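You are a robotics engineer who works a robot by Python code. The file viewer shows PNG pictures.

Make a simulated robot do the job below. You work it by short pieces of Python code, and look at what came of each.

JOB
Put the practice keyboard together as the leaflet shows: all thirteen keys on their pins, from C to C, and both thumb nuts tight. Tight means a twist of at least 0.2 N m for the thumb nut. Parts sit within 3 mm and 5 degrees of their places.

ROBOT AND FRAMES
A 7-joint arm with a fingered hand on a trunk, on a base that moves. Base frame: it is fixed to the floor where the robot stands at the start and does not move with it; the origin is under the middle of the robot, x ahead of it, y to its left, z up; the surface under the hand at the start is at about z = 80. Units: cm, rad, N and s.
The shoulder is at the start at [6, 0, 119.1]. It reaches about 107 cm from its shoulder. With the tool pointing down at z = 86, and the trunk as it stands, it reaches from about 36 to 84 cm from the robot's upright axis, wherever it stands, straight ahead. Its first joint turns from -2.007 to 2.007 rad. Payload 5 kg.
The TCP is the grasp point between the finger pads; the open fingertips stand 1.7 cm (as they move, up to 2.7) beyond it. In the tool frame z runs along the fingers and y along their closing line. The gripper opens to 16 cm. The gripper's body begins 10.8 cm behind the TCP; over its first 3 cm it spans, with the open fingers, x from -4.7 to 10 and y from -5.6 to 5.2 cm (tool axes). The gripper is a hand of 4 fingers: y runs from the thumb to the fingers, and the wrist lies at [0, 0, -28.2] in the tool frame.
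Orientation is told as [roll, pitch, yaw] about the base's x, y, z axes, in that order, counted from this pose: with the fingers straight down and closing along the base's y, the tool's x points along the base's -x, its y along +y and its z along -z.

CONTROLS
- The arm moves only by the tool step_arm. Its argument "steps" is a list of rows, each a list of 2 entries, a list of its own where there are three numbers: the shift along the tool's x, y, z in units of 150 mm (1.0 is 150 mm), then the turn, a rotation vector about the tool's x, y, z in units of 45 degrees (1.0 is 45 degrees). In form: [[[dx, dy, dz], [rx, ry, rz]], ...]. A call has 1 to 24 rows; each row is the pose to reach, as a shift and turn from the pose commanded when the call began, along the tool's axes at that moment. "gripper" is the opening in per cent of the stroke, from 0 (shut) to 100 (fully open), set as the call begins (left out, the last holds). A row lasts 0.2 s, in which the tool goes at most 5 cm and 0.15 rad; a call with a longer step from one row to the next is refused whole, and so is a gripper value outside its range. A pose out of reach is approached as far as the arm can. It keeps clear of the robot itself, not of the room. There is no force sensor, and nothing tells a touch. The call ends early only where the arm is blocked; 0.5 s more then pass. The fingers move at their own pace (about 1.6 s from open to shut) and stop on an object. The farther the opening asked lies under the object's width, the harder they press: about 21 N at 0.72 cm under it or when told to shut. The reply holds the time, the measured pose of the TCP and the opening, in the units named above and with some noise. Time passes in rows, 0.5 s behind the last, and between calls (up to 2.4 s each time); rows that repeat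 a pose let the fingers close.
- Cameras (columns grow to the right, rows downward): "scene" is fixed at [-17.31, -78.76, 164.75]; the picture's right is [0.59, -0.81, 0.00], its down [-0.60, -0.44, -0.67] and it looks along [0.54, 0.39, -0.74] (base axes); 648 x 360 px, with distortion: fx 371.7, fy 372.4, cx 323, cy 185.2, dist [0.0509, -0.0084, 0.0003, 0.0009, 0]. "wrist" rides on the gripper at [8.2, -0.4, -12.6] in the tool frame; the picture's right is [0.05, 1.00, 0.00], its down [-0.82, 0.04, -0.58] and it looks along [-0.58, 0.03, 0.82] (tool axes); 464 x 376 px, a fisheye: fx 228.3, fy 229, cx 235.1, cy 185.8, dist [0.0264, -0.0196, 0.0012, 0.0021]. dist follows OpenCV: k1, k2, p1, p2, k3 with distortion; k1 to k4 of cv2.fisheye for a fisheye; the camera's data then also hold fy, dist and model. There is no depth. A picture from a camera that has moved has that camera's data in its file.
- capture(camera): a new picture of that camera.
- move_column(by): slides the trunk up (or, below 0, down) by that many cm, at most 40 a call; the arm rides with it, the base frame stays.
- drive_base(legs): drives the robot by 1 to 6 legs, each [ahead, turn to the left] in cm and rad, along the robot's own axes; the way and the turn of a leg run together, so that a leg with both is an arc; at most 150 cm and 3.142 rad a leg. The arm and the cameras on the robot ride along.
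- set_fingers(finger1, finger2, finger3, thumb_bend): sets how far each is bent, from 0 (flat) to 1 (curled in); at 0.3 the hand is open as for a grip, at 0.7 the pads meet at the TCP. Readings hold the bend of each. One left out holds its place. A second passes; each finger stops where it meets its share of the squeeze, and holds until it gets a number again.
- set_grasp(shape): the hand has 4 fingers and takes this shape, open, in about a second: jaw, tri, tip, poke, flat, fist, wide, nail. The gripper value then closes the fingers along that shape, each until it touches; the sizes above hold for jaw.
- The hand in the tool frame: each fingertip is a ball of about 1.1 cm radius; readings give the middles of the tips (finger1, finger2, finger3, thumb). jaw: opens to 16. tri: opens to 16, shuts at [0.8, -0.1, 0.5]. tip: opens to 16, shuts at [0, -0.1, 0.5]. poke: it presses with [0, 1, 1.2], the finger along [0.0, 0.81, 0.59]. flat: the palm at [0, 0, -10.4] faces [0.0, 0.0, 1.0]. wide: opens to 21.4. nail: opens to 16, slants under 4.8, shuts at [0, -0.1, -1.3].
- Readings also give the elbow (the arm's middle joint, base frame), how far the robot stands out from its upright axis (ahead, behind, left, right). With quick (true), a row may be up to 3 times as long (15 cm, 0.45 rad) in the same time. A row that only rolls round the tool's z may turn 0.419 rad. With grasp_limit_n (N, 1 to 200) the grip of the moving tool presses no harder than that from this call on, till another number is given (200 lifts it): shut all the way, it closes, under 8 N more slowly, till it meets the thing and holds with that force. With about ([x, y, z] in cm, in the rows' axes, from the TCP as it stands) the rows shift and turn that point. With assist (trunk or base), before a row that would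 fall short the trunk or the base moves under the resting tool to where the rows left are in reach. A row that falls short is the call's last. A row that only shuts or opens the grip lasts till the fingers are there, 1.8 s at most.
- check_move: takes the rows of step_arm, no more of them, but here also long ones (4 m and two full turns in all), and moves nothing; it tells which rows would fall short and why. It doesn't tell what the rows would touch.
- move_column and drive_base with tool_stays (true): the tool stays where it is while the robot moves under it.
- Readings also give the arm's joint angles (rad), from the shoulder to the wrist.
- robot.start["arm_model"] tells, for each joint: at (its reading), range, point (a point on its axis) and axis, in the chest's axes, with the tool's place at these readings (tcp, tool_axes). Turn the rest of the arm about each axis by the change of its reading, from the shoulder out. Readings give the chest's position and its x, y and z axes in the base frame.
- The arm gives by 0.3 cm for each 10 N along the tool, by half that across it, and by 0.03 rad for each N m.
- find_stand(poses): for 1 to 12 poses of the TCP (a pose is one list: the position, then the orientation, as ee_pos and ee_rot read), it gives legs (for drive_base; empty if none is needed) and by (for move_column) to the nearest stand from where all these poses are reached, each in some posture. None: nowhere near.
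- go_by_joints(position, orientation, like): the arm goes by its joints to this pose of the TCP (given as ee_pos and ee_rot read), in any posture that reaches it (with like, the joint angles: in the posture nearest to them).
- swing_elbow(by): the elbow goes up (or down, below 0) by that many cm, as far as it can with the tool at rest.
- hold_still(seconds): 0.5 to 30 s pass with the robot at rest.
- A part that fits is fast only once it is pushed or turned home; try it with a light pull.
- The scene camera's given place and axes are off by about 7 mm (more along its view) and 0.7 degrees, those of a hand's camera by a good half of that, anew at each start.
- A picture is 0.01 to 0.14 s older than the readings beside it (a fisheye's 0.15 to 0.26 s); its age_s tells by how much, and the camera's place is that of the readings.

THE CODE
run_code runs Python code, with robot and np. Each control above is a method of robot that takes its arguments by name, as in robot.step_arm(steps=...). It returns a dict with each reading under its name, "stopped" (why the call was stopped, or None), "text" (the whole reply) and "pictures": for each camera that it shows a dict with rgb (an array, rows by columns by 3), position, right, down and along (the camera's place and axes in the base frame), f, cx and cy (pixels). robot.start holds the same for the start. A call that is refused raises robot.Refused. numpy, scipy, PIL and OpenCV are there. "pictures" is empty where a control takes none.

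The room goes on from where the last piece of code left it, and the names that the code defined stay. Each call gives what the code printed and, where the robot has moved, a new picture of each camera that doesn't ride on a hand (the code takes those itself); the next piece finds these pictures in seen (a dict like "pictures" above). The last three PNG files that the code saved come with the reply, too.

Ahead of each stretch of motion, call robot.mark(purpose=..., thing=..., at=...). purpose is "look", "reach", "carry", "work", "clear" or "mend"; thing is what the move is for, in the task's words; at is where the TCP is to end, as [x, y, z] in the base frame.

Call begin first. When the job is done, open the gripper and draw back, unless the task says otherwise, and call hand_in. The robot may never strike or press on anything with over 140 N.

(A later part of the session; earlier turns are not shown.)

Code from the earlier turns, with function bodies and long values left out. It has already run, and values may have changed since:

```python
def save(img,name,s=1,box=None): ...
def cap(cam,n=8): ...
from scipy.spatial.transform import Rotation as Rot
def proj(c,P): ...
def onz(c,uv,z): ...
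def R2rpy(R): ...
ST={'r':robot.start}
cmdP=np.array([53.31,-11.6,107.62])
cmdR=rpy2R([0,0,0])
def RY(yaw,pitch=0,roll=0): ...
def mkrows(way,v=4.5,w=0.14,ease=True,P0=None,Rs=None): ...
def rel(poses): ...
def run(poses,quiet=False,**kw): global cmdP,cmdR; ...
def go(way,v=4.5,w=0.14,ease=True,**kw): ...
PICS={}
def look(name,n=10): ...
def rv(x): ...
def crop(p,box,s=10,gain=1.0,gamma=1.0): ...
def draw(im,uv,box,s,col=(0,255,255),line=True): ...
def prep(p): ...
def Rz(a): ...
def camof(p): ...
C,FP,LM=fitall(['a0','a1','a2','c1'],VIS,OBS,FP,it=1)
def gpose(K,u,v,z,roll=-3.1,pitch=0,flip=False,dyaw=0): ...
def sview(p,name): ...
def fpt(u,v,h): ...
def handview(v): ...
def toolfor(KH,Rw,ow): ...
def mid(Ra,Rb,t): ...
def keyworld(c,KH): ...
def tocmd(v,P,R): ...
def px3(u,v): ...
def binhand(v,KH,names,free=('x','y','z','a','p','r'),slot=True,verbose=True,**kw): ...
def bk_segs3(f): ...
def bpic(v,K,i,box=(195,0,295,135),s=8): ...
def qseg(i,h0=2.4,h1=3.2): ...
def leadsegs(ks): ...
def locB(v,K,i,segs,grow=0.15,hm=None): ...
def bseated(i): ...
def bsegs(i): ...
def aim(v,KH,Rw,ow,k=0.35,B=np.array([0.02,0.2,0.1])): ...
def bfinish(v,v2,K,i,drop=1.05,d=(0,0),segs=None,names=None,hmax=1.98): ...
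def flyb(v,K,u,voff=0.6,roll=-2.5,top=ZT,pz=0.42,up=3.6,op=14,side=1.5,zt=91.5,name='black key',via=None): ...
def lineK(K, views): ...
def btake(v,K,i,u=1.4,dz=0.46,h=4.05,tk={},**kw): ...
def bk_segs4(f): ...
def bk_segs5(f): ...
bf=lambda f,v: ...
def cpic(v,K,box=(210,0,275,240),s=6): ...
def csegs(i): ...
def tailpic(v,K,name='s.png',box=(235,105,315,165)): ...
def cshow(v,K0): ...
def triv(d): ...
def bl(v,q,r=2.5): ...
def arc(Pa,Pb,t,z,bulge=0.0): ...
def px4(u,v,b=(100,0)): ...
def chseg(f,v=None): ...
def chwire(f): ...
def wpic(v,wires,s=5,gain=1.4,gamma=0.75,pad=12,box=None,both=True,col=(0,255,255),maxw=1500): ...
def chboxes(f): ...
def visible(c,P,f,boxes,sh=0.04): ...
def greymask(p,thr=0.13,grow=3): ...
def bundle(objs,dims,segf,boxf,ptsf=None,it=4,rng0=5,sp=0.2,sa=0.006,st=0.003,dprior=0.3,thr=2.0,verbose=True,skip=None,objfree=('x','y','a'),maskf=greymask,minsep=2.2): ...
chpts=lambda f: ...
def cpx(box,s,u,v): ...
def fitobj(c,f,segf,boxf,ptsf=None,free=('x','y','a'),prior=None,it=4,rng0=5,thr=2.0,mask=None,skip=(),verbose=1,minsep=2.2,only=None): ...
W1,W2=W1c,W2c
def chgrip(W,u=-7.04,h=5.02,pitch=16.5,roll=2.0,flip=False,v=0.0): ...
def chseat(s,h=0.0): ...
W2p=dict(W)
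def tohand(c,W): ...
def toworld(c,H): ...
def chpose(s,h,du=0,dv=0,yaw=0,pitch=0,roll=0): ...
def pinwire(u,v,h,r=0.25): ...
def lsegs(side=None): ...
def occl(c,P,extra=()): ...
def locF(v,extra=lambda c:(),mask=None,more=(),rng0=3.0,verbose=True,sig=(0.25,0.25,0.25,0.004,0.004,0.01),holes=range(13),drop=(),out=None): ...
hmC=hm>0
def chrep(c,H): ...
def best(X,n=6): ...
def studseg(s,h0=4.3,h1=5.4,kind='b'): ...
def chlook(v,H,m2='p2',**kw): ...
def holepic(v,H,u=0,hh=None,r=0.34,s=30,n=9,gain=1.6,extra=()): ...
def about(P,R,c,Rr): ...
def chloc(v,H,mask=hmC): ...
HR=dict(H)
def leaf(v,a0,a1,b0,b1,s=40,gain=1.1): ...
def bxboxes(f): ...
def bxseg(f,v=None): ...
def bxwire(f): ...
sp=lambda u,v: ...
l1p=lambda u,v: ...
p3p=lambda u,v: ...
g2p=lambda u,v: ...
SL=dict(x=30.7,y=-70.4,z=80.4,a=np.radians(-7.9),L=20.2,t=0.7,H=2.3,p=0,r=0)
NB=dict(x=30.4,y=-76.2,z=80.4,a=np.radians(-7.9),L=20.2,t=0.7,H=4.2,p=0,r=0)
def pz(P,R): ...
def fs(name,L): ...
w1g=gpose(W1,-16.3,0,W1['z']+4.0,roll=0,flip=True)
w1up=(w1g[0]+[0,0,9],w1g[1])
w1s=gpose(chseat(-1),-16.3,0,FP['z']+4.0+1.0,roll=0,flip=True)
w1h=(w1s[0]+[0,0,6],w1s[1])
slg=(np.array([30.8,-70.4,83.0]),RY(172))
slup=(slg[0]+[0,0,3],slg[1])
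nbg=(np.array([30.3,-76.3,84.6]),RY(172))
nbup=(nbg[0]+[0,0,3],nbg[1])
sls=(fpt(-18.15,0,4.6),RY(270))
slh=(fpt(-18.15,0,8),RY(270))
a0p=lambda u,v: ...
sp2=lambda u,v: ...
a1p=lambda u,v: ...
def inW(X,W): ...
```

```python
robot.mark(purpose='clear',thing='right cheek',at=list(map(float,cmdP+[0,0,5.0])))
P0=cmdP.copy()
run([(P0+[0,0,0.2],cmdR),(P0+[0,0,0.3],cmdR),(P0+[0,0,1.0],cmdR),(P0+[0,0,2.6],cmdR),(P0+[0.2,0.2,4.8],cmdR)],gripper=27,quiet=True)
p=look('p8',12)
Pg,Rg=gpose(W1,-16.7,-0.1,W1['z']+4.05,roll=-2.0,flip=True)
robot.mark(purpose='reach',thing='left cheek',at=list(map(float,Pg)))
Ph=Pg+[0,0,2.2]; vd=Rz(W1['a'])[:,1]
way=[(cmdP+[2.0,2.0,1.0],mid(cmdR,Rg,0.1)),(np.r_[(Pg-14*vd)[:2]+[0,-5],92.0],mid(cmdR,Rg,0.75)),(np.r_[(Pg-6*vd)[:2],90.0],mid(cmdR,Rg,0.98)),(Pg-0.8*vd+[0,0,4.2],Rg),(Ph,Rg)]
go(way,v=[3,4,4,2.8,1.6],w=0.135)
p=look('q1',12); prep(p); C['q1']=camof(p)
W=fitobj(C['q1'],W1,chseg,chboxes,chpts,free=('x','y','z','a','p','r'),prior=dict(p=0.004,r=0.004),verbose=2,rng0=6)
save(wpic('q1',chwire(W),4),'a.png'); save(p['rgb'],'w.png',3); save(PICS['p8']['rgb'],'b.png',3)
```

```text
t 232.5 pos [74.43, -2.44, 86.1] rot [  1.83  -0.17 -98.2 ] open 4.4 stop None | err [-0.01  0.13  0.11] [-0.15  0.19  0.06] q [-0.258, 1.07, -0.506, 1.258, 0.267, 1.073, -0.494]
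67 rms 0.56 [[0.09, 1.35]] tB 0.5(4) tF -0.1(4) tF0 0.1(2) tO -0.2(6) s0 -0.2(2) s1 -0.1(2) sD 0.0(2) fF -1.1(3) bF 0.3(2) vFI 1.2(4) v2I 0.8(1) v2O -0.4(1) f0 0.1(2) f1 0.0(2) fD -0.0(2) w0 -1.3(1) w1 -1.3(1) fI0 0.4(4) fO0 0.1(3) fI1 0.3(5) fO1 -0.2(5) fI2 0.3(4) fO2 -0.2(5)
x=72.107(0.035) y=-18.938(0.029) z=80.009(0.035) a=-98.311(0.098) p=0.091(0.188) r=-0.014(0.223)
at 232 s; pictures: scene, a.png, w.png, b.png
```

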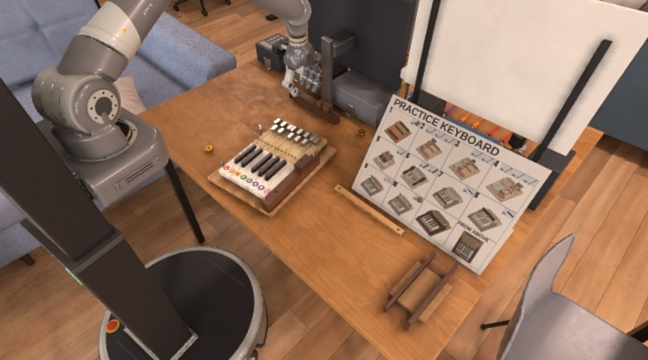

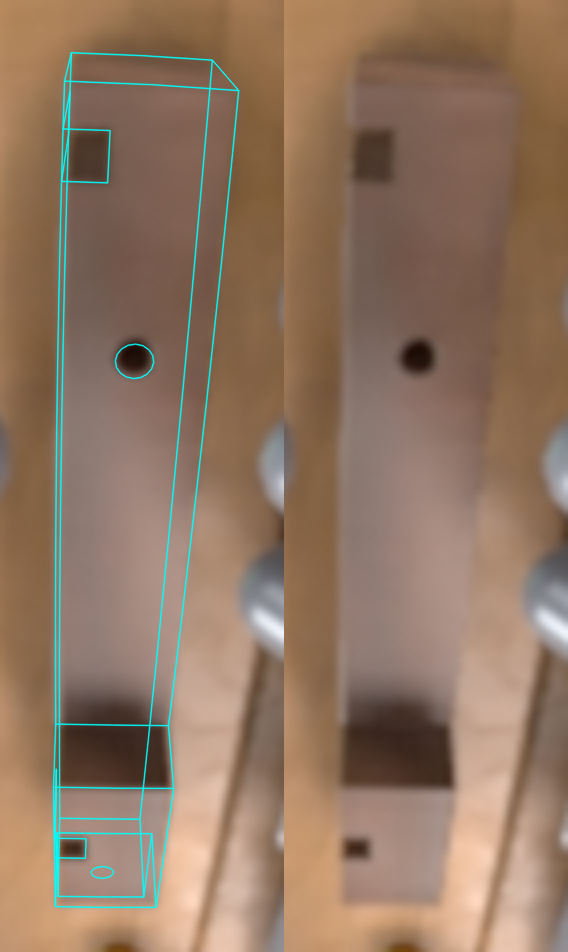

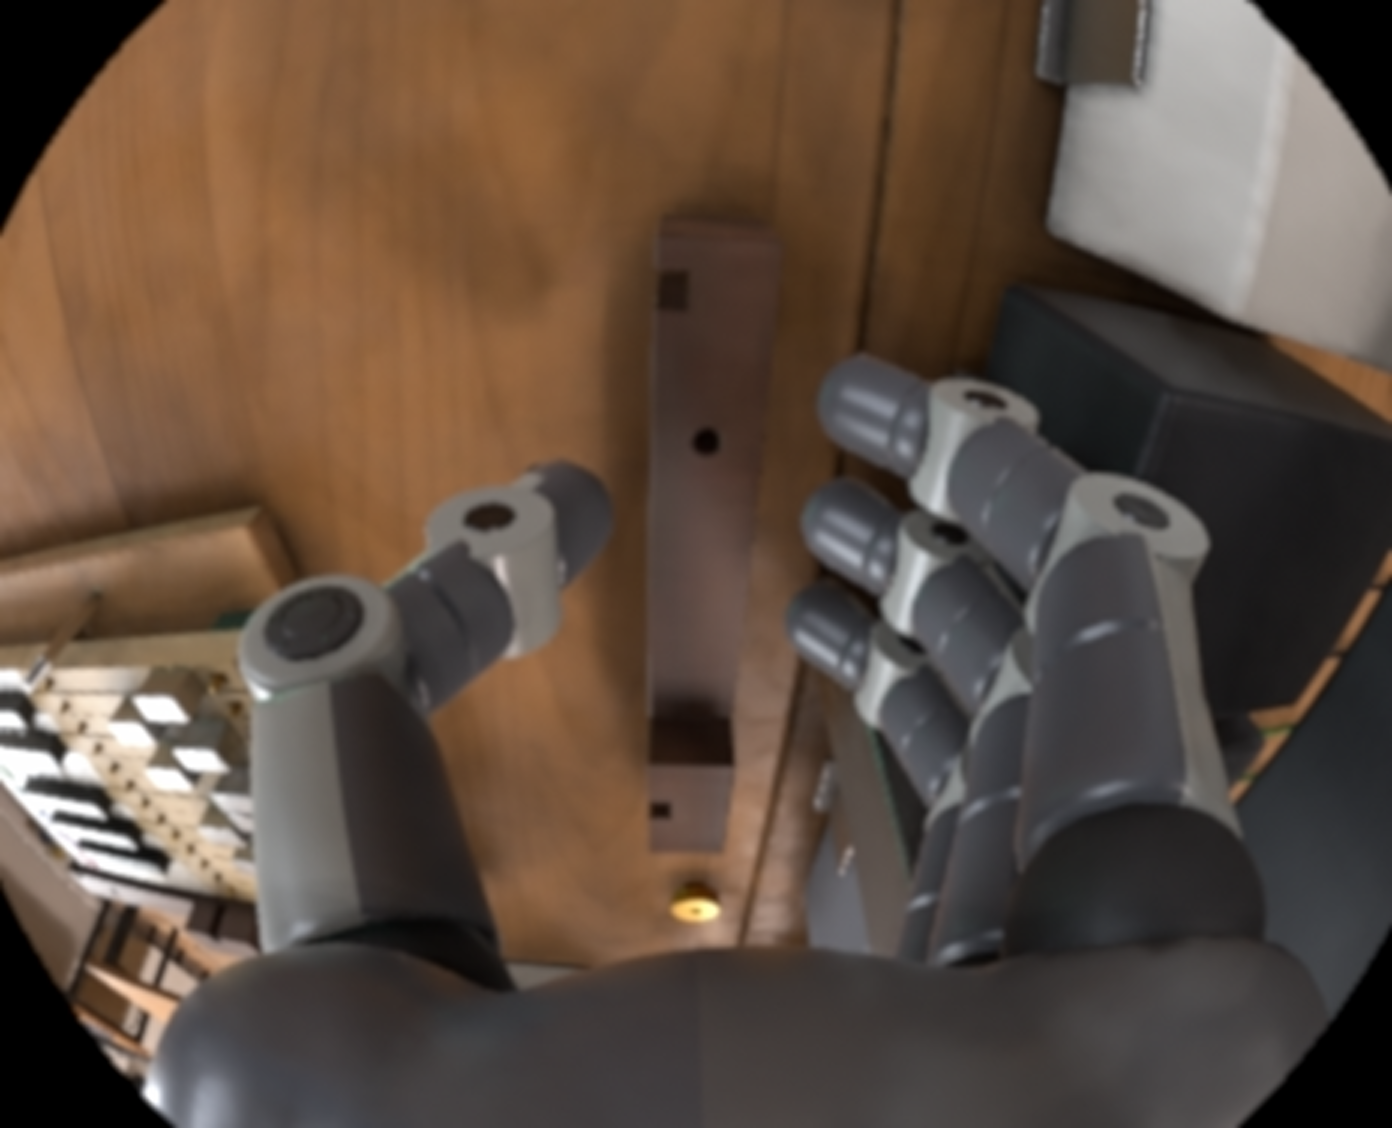

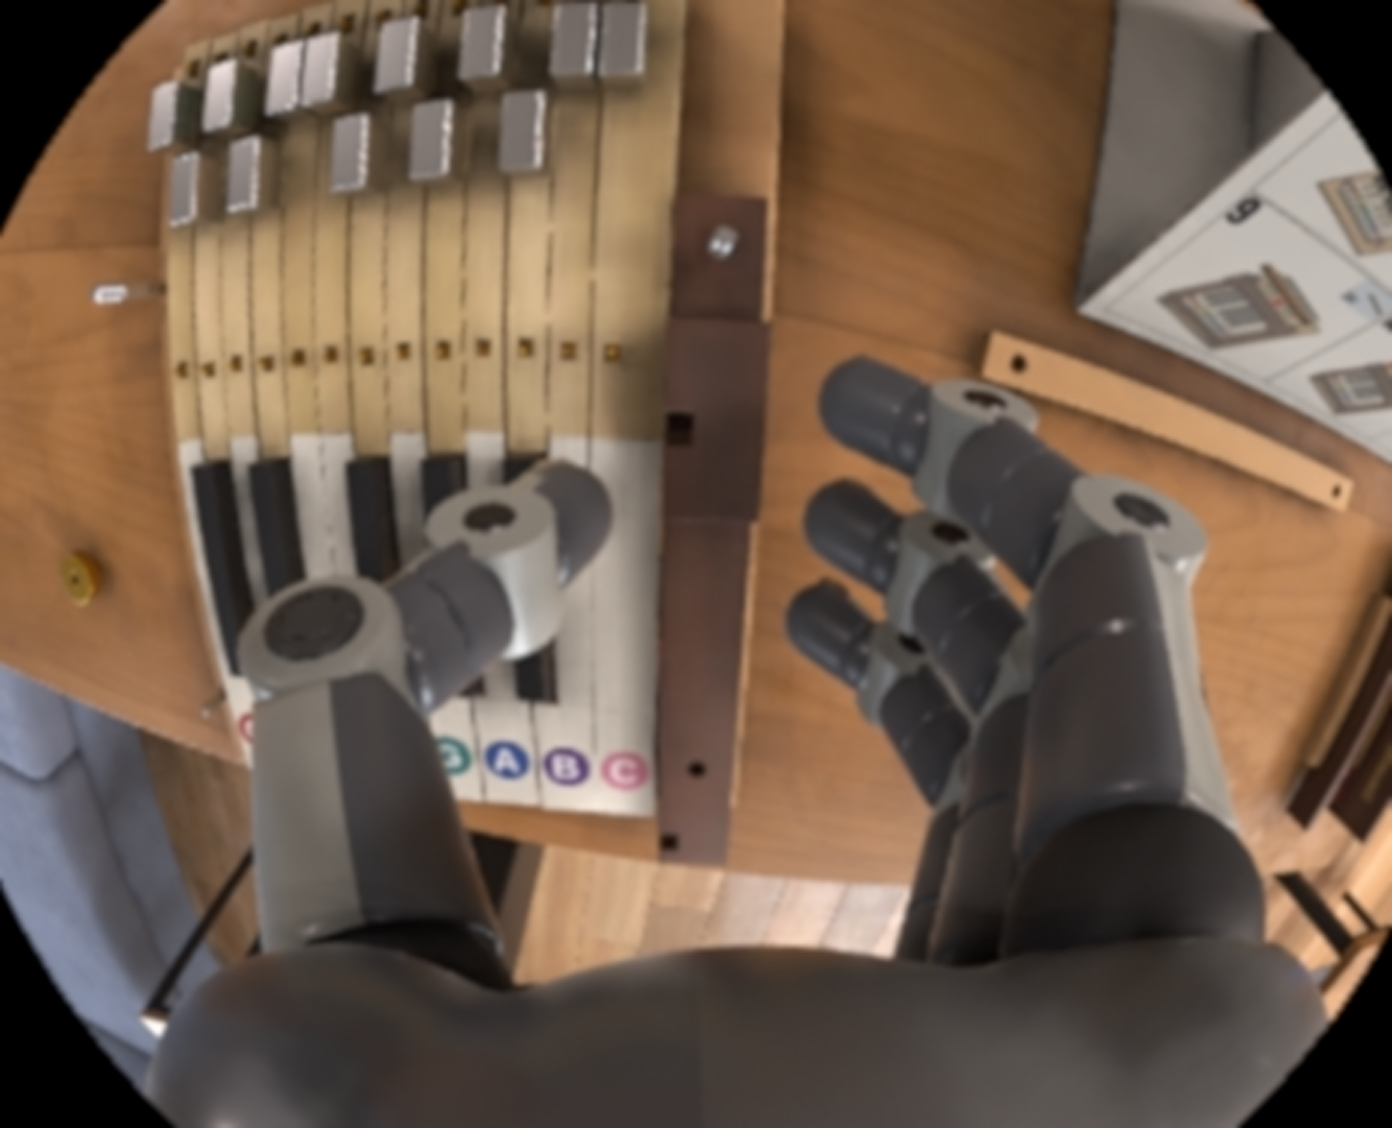

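```python
(W1d,W2d),cams=bundle([(dict(W,p=0,r=0),['q1']),(dict(W2p,p=0,r=0),['p1','p2','h1'])],['w','ub','hl','u1','u2','ht','s0','s1','hf','uf','f0','f1','ud'],chseg,chboxes,chpts,verbose=1,it=3,rng0=3.5,dprior=0.1,objfree=('x','y','z','a'))
DIM={k:W1d[k] for k in ['w','ub','hl','u1','u2','ht','s0','s1','hf','uf','f0','f1','ud']}
W.update(DIM); W1.update(DIM); W2.update(DIM); HR.update(DIM)
W=fitobj(C['q1'],W,chseg,chboxes,chpts,free=('x','y','z','a','p','r'),prior=dict(p=0.004,r=0.004),verbose=2,rng0=3)
W1p=dict(W)
P,R=tocmd('q1',*gpose(W,-16.7,-0.1,W['z']+4.0,roll=-2.0,flip=True,dyaw=-0.1))
print(P-cmdP,np.degrees(Rot.from_matrix(R@cmdR.T).as_rotvec()))
go([(P,R)],v=0.9,quiet=True); r=run([(P,R)],gripper=0); print(r['bend'],r['fingertips'])
p=look('q2',12); prep(p); C['q2']=camof(p); hv=handview('q2')
H0=tohand(dict(tP=P+C['q1']['tP']-PICS['q1']['cP'],tR=C['q1']['tR']@PICS['q1']['cR'].T@R),W); print({k:round(float(np.degrees(H0[k]) if k in 'apr' else H0[k]),2) for k in 'xyzapr'})
H=fitobj(C[hv],H0,chseg,chboxes,chpts,free=('x','y','z','a','p','r'),prior=dict(r=0.015),verbose=2,rng0=5)
save(wpic(hv,chwire(H),4),'a.png'); save(p['rgb'],'w.png',3)
```

```text
q1 73 rms 0.55 [[0.26, 0.58]] d [-0.  0.  0.] [-0.04  0.02 -0.  ] 
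p1 85 rms 0.42 [[-0.51, 0.02], [0.2, -0.22]] d [ 0.07  0.07 -0.03] [-0.03  0.06  0.09] 
p2 70 rms 0.43 [[-0.4, -0.04], [0.05, 0.04]] d [-0.02  0.08 -0.03] [ 0.02  0.03 -0.04] 
h1 65 rms 0.42 [[-0.07, -0.06]] d [-0.05 -0.16  0.05] [-0.04 -0.01  0.02] 
{'w': (np.float64(2.79), np.float64(0.01)), 'ub': (np.float64(1.53), np.float64(0.03)), 'hl': (np.float64(3.11), np.float64(0.08)), 'u1': (np.float64(-2.2), np.float64(0.03)), 'u2': (np.float64(-7.76), np.float64(0.03)), 'ht': (np.float64(5.76), np.float64(0.06)), 's0': (np.float64(-4.74), np.float64(0.03)), 's1': (np.float64(-5.65), np.float64(0.03)), 'hf': (np.float64(3.77), np.float64(0.04)), 'uf': (np.float64(-22.69), np.float64(0.05)), 'f0': (np.float64(-21.0), np.float64(0.05)), 'f1': (np.float64(-21.9), np.float64(0.05)), 'ud': (np.float64(-17.72), np.float64(0.05))}
[{'x': 72.116, 'y': -18.985, 'z': 79.931, 'a': -1.716}, {'x': 34.186, 'y': 12.507, 'z': 79.932, 'a': -1.748}]
66 rms 0.52 [[0.15, 0.59]] tB 0.3(4) tF 0.0(4) tF0 0.1(2) tO -0.3(6) s0 -0.2(2) s1 -0.2(2) sD 0.1(2) fF -0.9(3) bF 0.3(2) vFI 1.0(4) v2I 0.7(1) v2O -0.3(1) f0 -0.1(2) f1 -0.0(2) fD 0.1(2) w0 -1.1(1) w1 -1.1(1) fI0 0.6(4) fO0 0.0(3) fI1 0.5(5) fO1 -0.3(5) fI2 0.3(3) fO2 -0.3(5)
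x=72.110(0.036) y=-18.962(0.029) z=79.911(0.032) a=-98.304(0.102) p=0.145(0.184) r=-0.016(0.222)
[ 0.07752104  0.03900198 -2.24278385] [ 0.14603158 -0.18961523 -0.19887225]
t 234.7 pos [74.54, -2.33, 83.86] rot [  2.06   0.17 -98.2 ] open 2.61 stop None | err [0.02 0.21 0.11] [0.01 0.1  0.26] q [-0.248, 1.101, -0.487, 1.257, 0.295, 1.026, -0.49]
[0.65, 0.65, 0.65, 0.63] [[2.99, 2.12, 0.62], [-0.06, 2.23, 0.55], [-2.95, 2.08, 0.64], [-0.02, -2.63, 0.4]]
{'x': -16.7, 'y': 0.01, 'z': -4.0, 'a': -179.91, 'p': 0.15, 'r': -2.02}
57 rms 0.57 [[-0.35, 0.57]] tB 0.1(4) tF 0.1(4) tF0 -0.4(2) tO -0.3(6) s0 0.1(2) s1 -0.2(2) sD 0.2(2) fF -1.1(4) bF 0.1(3) vFI 1.5(4) vFO -0.1(1) v2I 0.9(1) v2O -0.6(1) f0 -0.1(2) f1 -0.0(2) fD -0.2(2) fI0 0.4(4) fO0 -0.2(2) fI1 0.1(3) fO1 0.3(1) fI2 0.2(4) fO2 0.1(1)
x=-16.632(0.027) y=0.057(0.060) z=-3.990(0.032) a=-179.612(0.116) p=-0.018(0.213) r=-2.202(0.532)
at 235 s; pictures: scene, a.png, w.png
```

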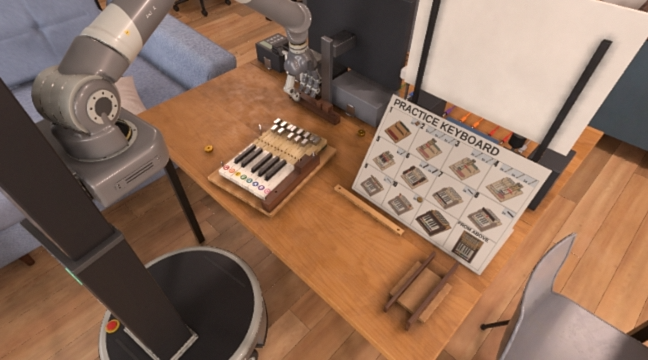

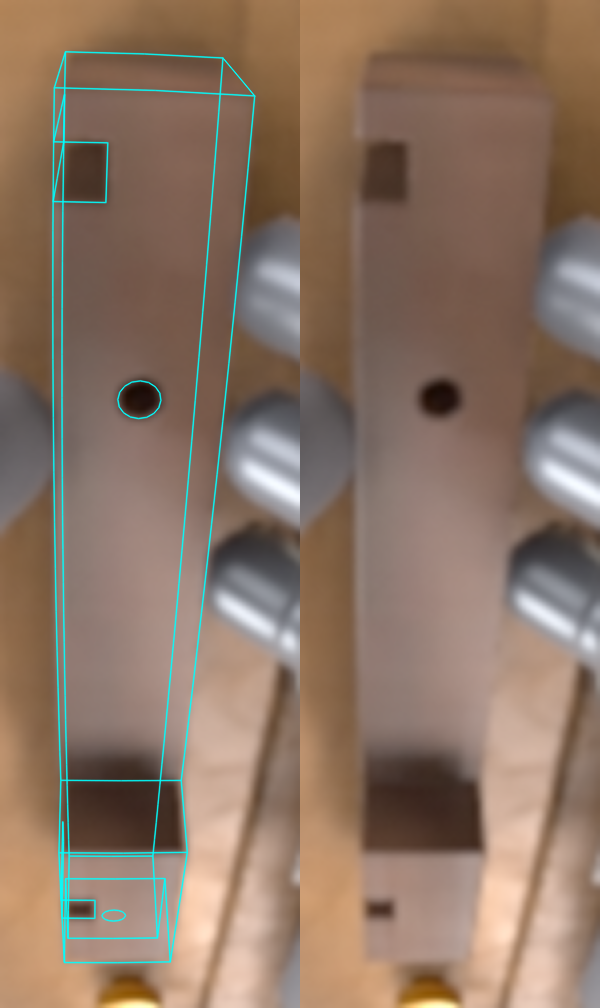

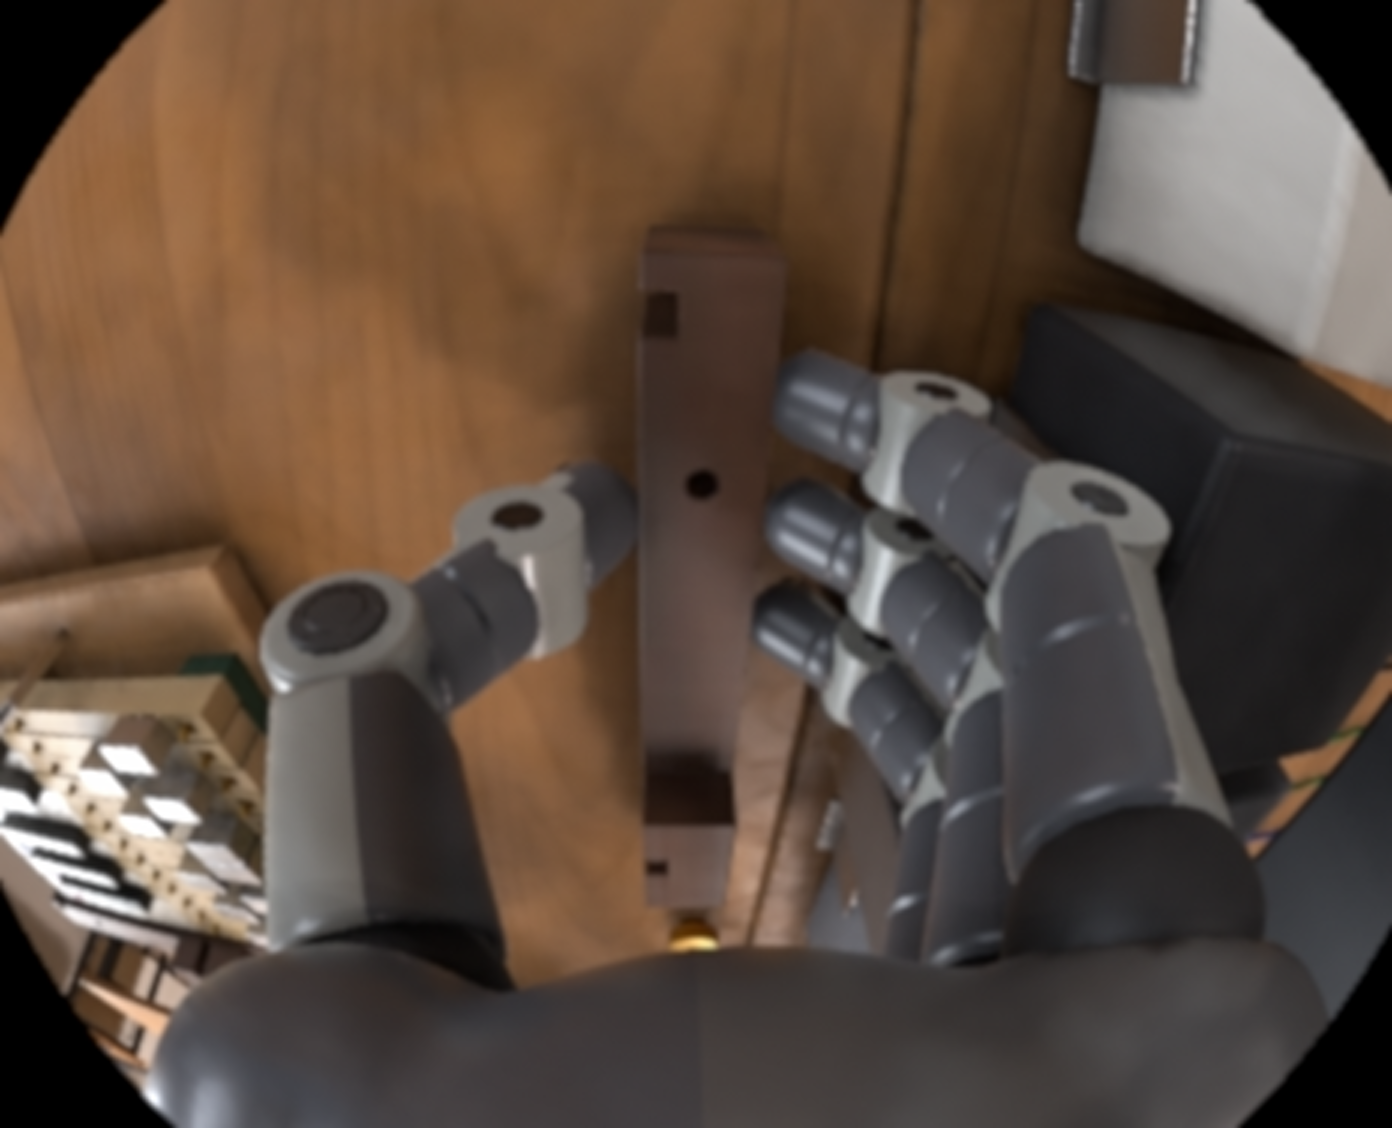

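```python
H1=dict(H)
Pend=fpt(FP['us']-16.65,FP['vs'],5.1)
robot.mark(purpose='carry',thing='left cheek',at=list(map(float,Pend)))
R1=cmdR@rv([0,np.radians(-1.8),0]); vd=Rz(W1['a'])[:,1]
go([(cmdP+[0,0,1.2],R1),(cmdP+[0,0,5.5]-1.5*vd,R1)],v=[1.0,2.2])
p=look('q3',10); hv=handview('q3')
H=fitobj(C[hv],H,chseg,chboxes,chpts,free=('x','y','z','a','p','r'),prior=dict(r=0.02,p=0.03),verbose=1,rng0=6,mask=hmC)
save(wpic(hv,chwire(H),4),'a.png')
if abs(np.degrees(H['p']))<4 and abs(H['z']+4)<0.8:
    rb=ST['r']; r=robot.drive_base(legs=[[-6.5,0.0]]); print(r['text']); ra=r; ST['r']=r
```

```text
t 236.2 pos [72.89, -2.1, 89.28] rot [  2.12  -1.55 -98.55] open 2.44 stop None | err [-0.14  0.22  0.03] [ 0.09  0.03 -0.02] q [-0.319, 0.998, -0.56, 1.344, 0.265, 1.075, -0.49]
64 rms 0.55 [[-0.06, -0.11]] 
x=-16.595(0.025) y=0.016(0.060) z=-4.260(0.035) a=-179.690(0.116) p=0.745(0.197) r=-2.125(0.531)
time: 237.4
ee_pos: [66.61, -2.22, 89.36]
ee_rot: [0.039, -0.026, -1.723]
opening: 2.44
shape: jaw
bend: [0.65, 0.65, 0.65, 0.63]
fingertips: [[2.99, 2.12, 0.62], [0.01, 2.1, 0.58], [-3.02, 2.08, 0.77], [0.06, -2.47, 0.32]]
joint angles: [-0.318, 1.0, -0.56, 1.339, 0.262, 1.079, -0.49]
elbow: [32.87, 8.69, 137.33]
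trunk travel left (down, up): [-80.0, 19.0]
robot x, y, heading: [-6.25, 0.15, -0.005]
stands out: [80.5, 30.2, 34.5, 34.5]
chest position: [-6.29, -0.11, 119.1]
chest axes: [[1.0, -0.0009, 0.0002], [0.0009, 1.0, -0.0001], [-0.0002, 0.0001, 1.0]]
at 237 s; pictures: scene, a.png
```

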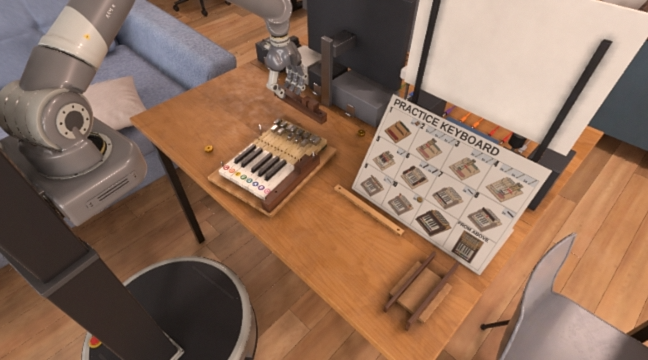

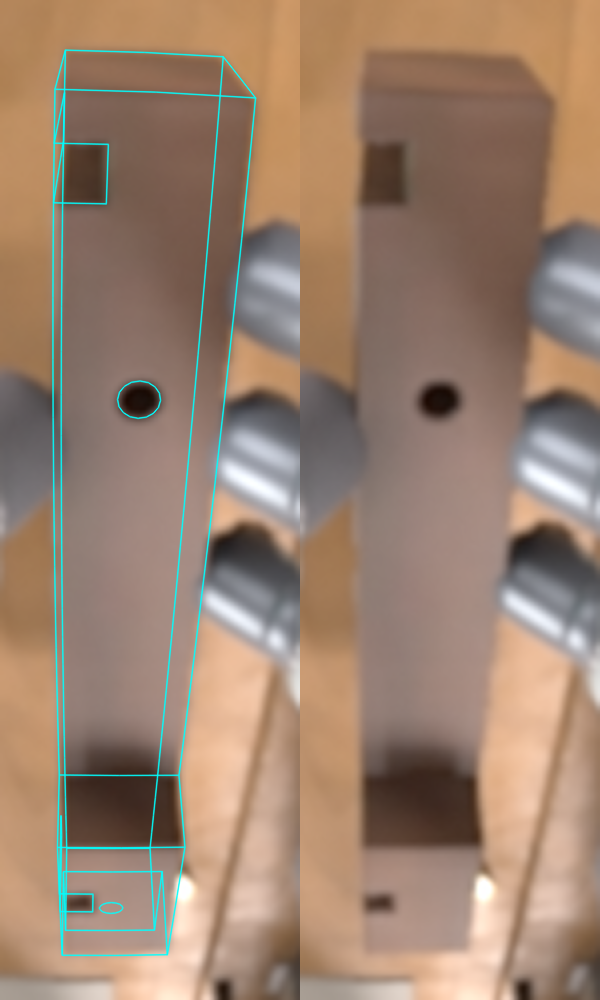

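```python
cmdP=cmdP+np.array([-6.28,-0.06,0]); SH=np.array([-0.29,-0.06])
def arc(Pa,Pb,t,z,bulge=0.0):
    s=SH; a=Pa[:2]-s; b=Pb[:2]-s; th=np.arctan2(a[1],a[0])*(1-t)+np.arctan2(b[1],b[0])*t; r=np.linalg.norm(a)*(1-t)+np.linalg.norm(b)*t+bulge*4*t*(1-t)
    return np.r_[s+r*np.array([np.cos(th),np.sin(th)]),z]
Hc=dict(H,p=np.radians(0.9))
P,R=toolfor(Hc,*chpose(-1,6.7)); P=P-[0,0.3,0.0]
Pa=cmdP.copy()
way=[(Pa+[-2.0,0,3.0],mid(cmdR,R,0.03)),(Pa+(P-Pa)*[0.18,0.18,0]+[0,0,93.3-Pa[2]],mid(cmdR,R,0.14)),(np.r_[(Pa+0.9*(P-Pa))[:2],93.3],mid(cmdR,R,0.95)),(P+[0.4,0,0.7],R),(P,R)]
rows=mkrows(way,[2.5,3.2,3.6,2.5,1.0],0.125)
print(len(rows),P,np.degrees(R2rpy(R))); print(robot.check_move(steps=rel(rows+[(P-[0,0,3],R),(P-[0,0,6.3],R)]))['text'])
for Pp,Rp in rows:
    Rw,ow=keyworld(dict(tP=Pp,tR=Rp),Hc); print(np.round(Pp,1),np.round(ow+Rw@[1.5,0,0],1),np.round(ow+Rw@[-22.7,0,0],1))
```

```text
18 [31.82559566 -5.97390101 92.22609013] [ 2.13009703 -0.88788611  0.26995761]
every row is in reach
fingertips at the last pose, as now bent (base frame): [[28.7, -3.7, 85.5], [31.7, -3.7, 85.5], [34.7, -3.7, 85.5], [31.7, -8.3, 85.6]]
[66.1 -2.4 90.2] [ 63.9 -20.5  86.5] [66.9  3.6 86.2]
[64.8 -2.4 92.2] [ 63.1 -20.5  88.4] [65.4  3.6 88.1]
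[62.1 -2.8 92.9] [ 62.6 -21.   89.1] [62.   3.2 88.8]
[59.6 -3.1 93.3] [ 62.3 -21.1  89.5] [58.8  2.8 89.2]
[57.5 -3.3 93.3] [ 62.3 -20.9  89.5] [55.9  2.5 89.2]
[55.3 -3.6 93.3] [ 62.2 -20.4  89.5] [53.1  2.  89.2]
[53.2 -3.8 93.3] [ 62.  -19.7  89.5] [50.3  1.5 89.2]
[51.  -4.  93.3] [ 61.7 -18.8  89.4] [47.6  0.9 89.3]
[48.9 -4.2 93.3] [ 61.2 -17.6  89.4] [44.9  0.2 89.3]
[46.8 -4.4 93.3] [ 60.6 -16.3  89.4] [42.2 -0.5 89.3]
[44.6 -4.7 93.3] [ 59.7 -14.8  89.4] [39.6 -1.3 89.3]
[42.5 -4.9 93.3] [ 58.7 -13.1  89.4] [37.1 -2.1 89.3]
[40.3 -5.1 93.3] [ 57.4 -11.4  89.3] [34.7 -3.  89.3]
[38.2 -5.3 93.3] [55.9 -9.5 89.3] [32.3 -3.9 89.3]
[36.  -5.5 93.3] [54.1 -7.6 89.3] [30.  -4.8 89.3]
[33.8 -5.8 93.1] [51.9 -6.3 89.1] [27.7 -5.6 89.1]
[32.1 -6.  92.6] [50.2 -5.7 88.6] [26.  -6.  88.6]
[31.8 -6.  92.2] [50.  -5.7 88.2] [25.8 -6.  88.2]
at 237 s; pictures: scene
```

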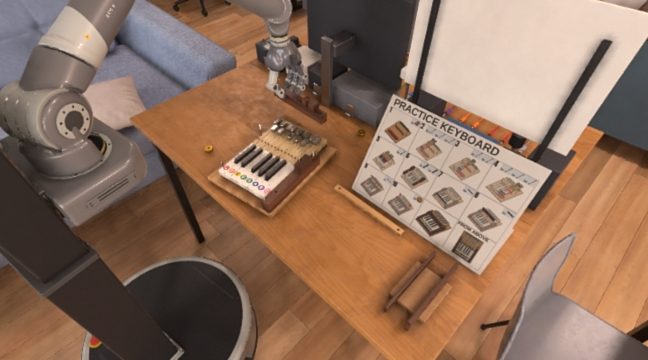

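```python
run(rows)
p=look('q4',14); prep(p); C['q4']=camof(p); hv=handview('q4')
H=fitobj(C[hv],Hc,chseg,chboxes,chpts,free=('x','y','z','a','p','r'),prior=dict(r=0.015),verbose=2,rng0=4,mask=hmC)
save(wpic(hv,chwire(H),4),'a.png')
c=locF('q4',extra=lambda c:[(toworld(c,H),chboxes(H)),(chseat(1),chboxes(W2))],mask=hmC,rng0=5,drop=['bRb','bRm','bRf','bBr']); chrep(c,H)
im=crop(c,(0,0,464,320),3)
for n,P_,T,k in c['segs']: draw(im,proj(c,P_),np.array([0,0]),3,line=False)
PW=pinwire(FP['us'],FP['vs'],5.65,0.3)+pinwire(FP['ud'],FP['vs'],3.5,0.2)
for w in PW+chwire(chseat(1)): draw(im,proj(c,w),np.array([0,0]),3,(255,0,0))
save(im,'w.png')
ps=cap('scene',20); sview(ps,'S15'); save(wpic('S15',chwire(toworld(c,H))+PW,10,1.2,0.85),'s.png')
```

```text
t 241.3 pos [31.77, -5.83, 92.44] rot [ 2.41 -0.8   0.11] open 2.45 stop None | err [-0.06  0.14  0.21] [ 0.28  0.09 -0.15] q [0.101, 0.262, -0.119, 2.491, 0.08, 0.457, -2.087]
62 rms 0.48 [[1.17, -0.09]] tB 0.3(3) tF 0.1(4) tF0 -0.1(4) tO 0.1(6) s0 -0.2(2) s1 -0.7(2) sD -0.0(2) fF -0.1(4) bF 0.2(4) vFO -0.4(4) v2I 0.9(1) v2O -0.2(1) f0 0.0(2) f1 0.6(2) fD 0.4(2) w0 -0.5(2) w1 0.4(2) fI0 -0.8(4) fO0 -0.0(4) fI1 -0.3(3) fO1 -0.1(1) fI2 -0.1(3)
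x=-16.609(0.026) y=0.152(0.060) z=-4.394(0.035) a=-180.137(0.109) p=0.914(0.191) r=-2.439(0.556)
 bLf -0.09/0.00(1) bF 0.01/0.24(12) g0 0.06/0.15(5) g1 -0.05/0.03(2) g2 -0.08/0.06(3) g3 -0.16/0.10(2) g4 0.48/0.05(2) g5 - g6 - g7 - g8 - g9 - g10 - g11 -
pts [[0.3, -1.03]]
q4 true-cmd [0.262 0.152 0.025] [ 0.28  0.08 -0.36] true-read [ 0.325  0.062 -0.198] [ 0.   -0.   -0.21] sd [0.043 0.044 0.127] [0.22 0.22 0.1 ]
back hole-stud [ 0.269 -0.367  6.562] front hole-dowel [ 0.198 -0.117  6.597] rpy [-0.03  0.12 -0.81]
at 241 s; pictures: scene, a.png, w.png, s.png
```

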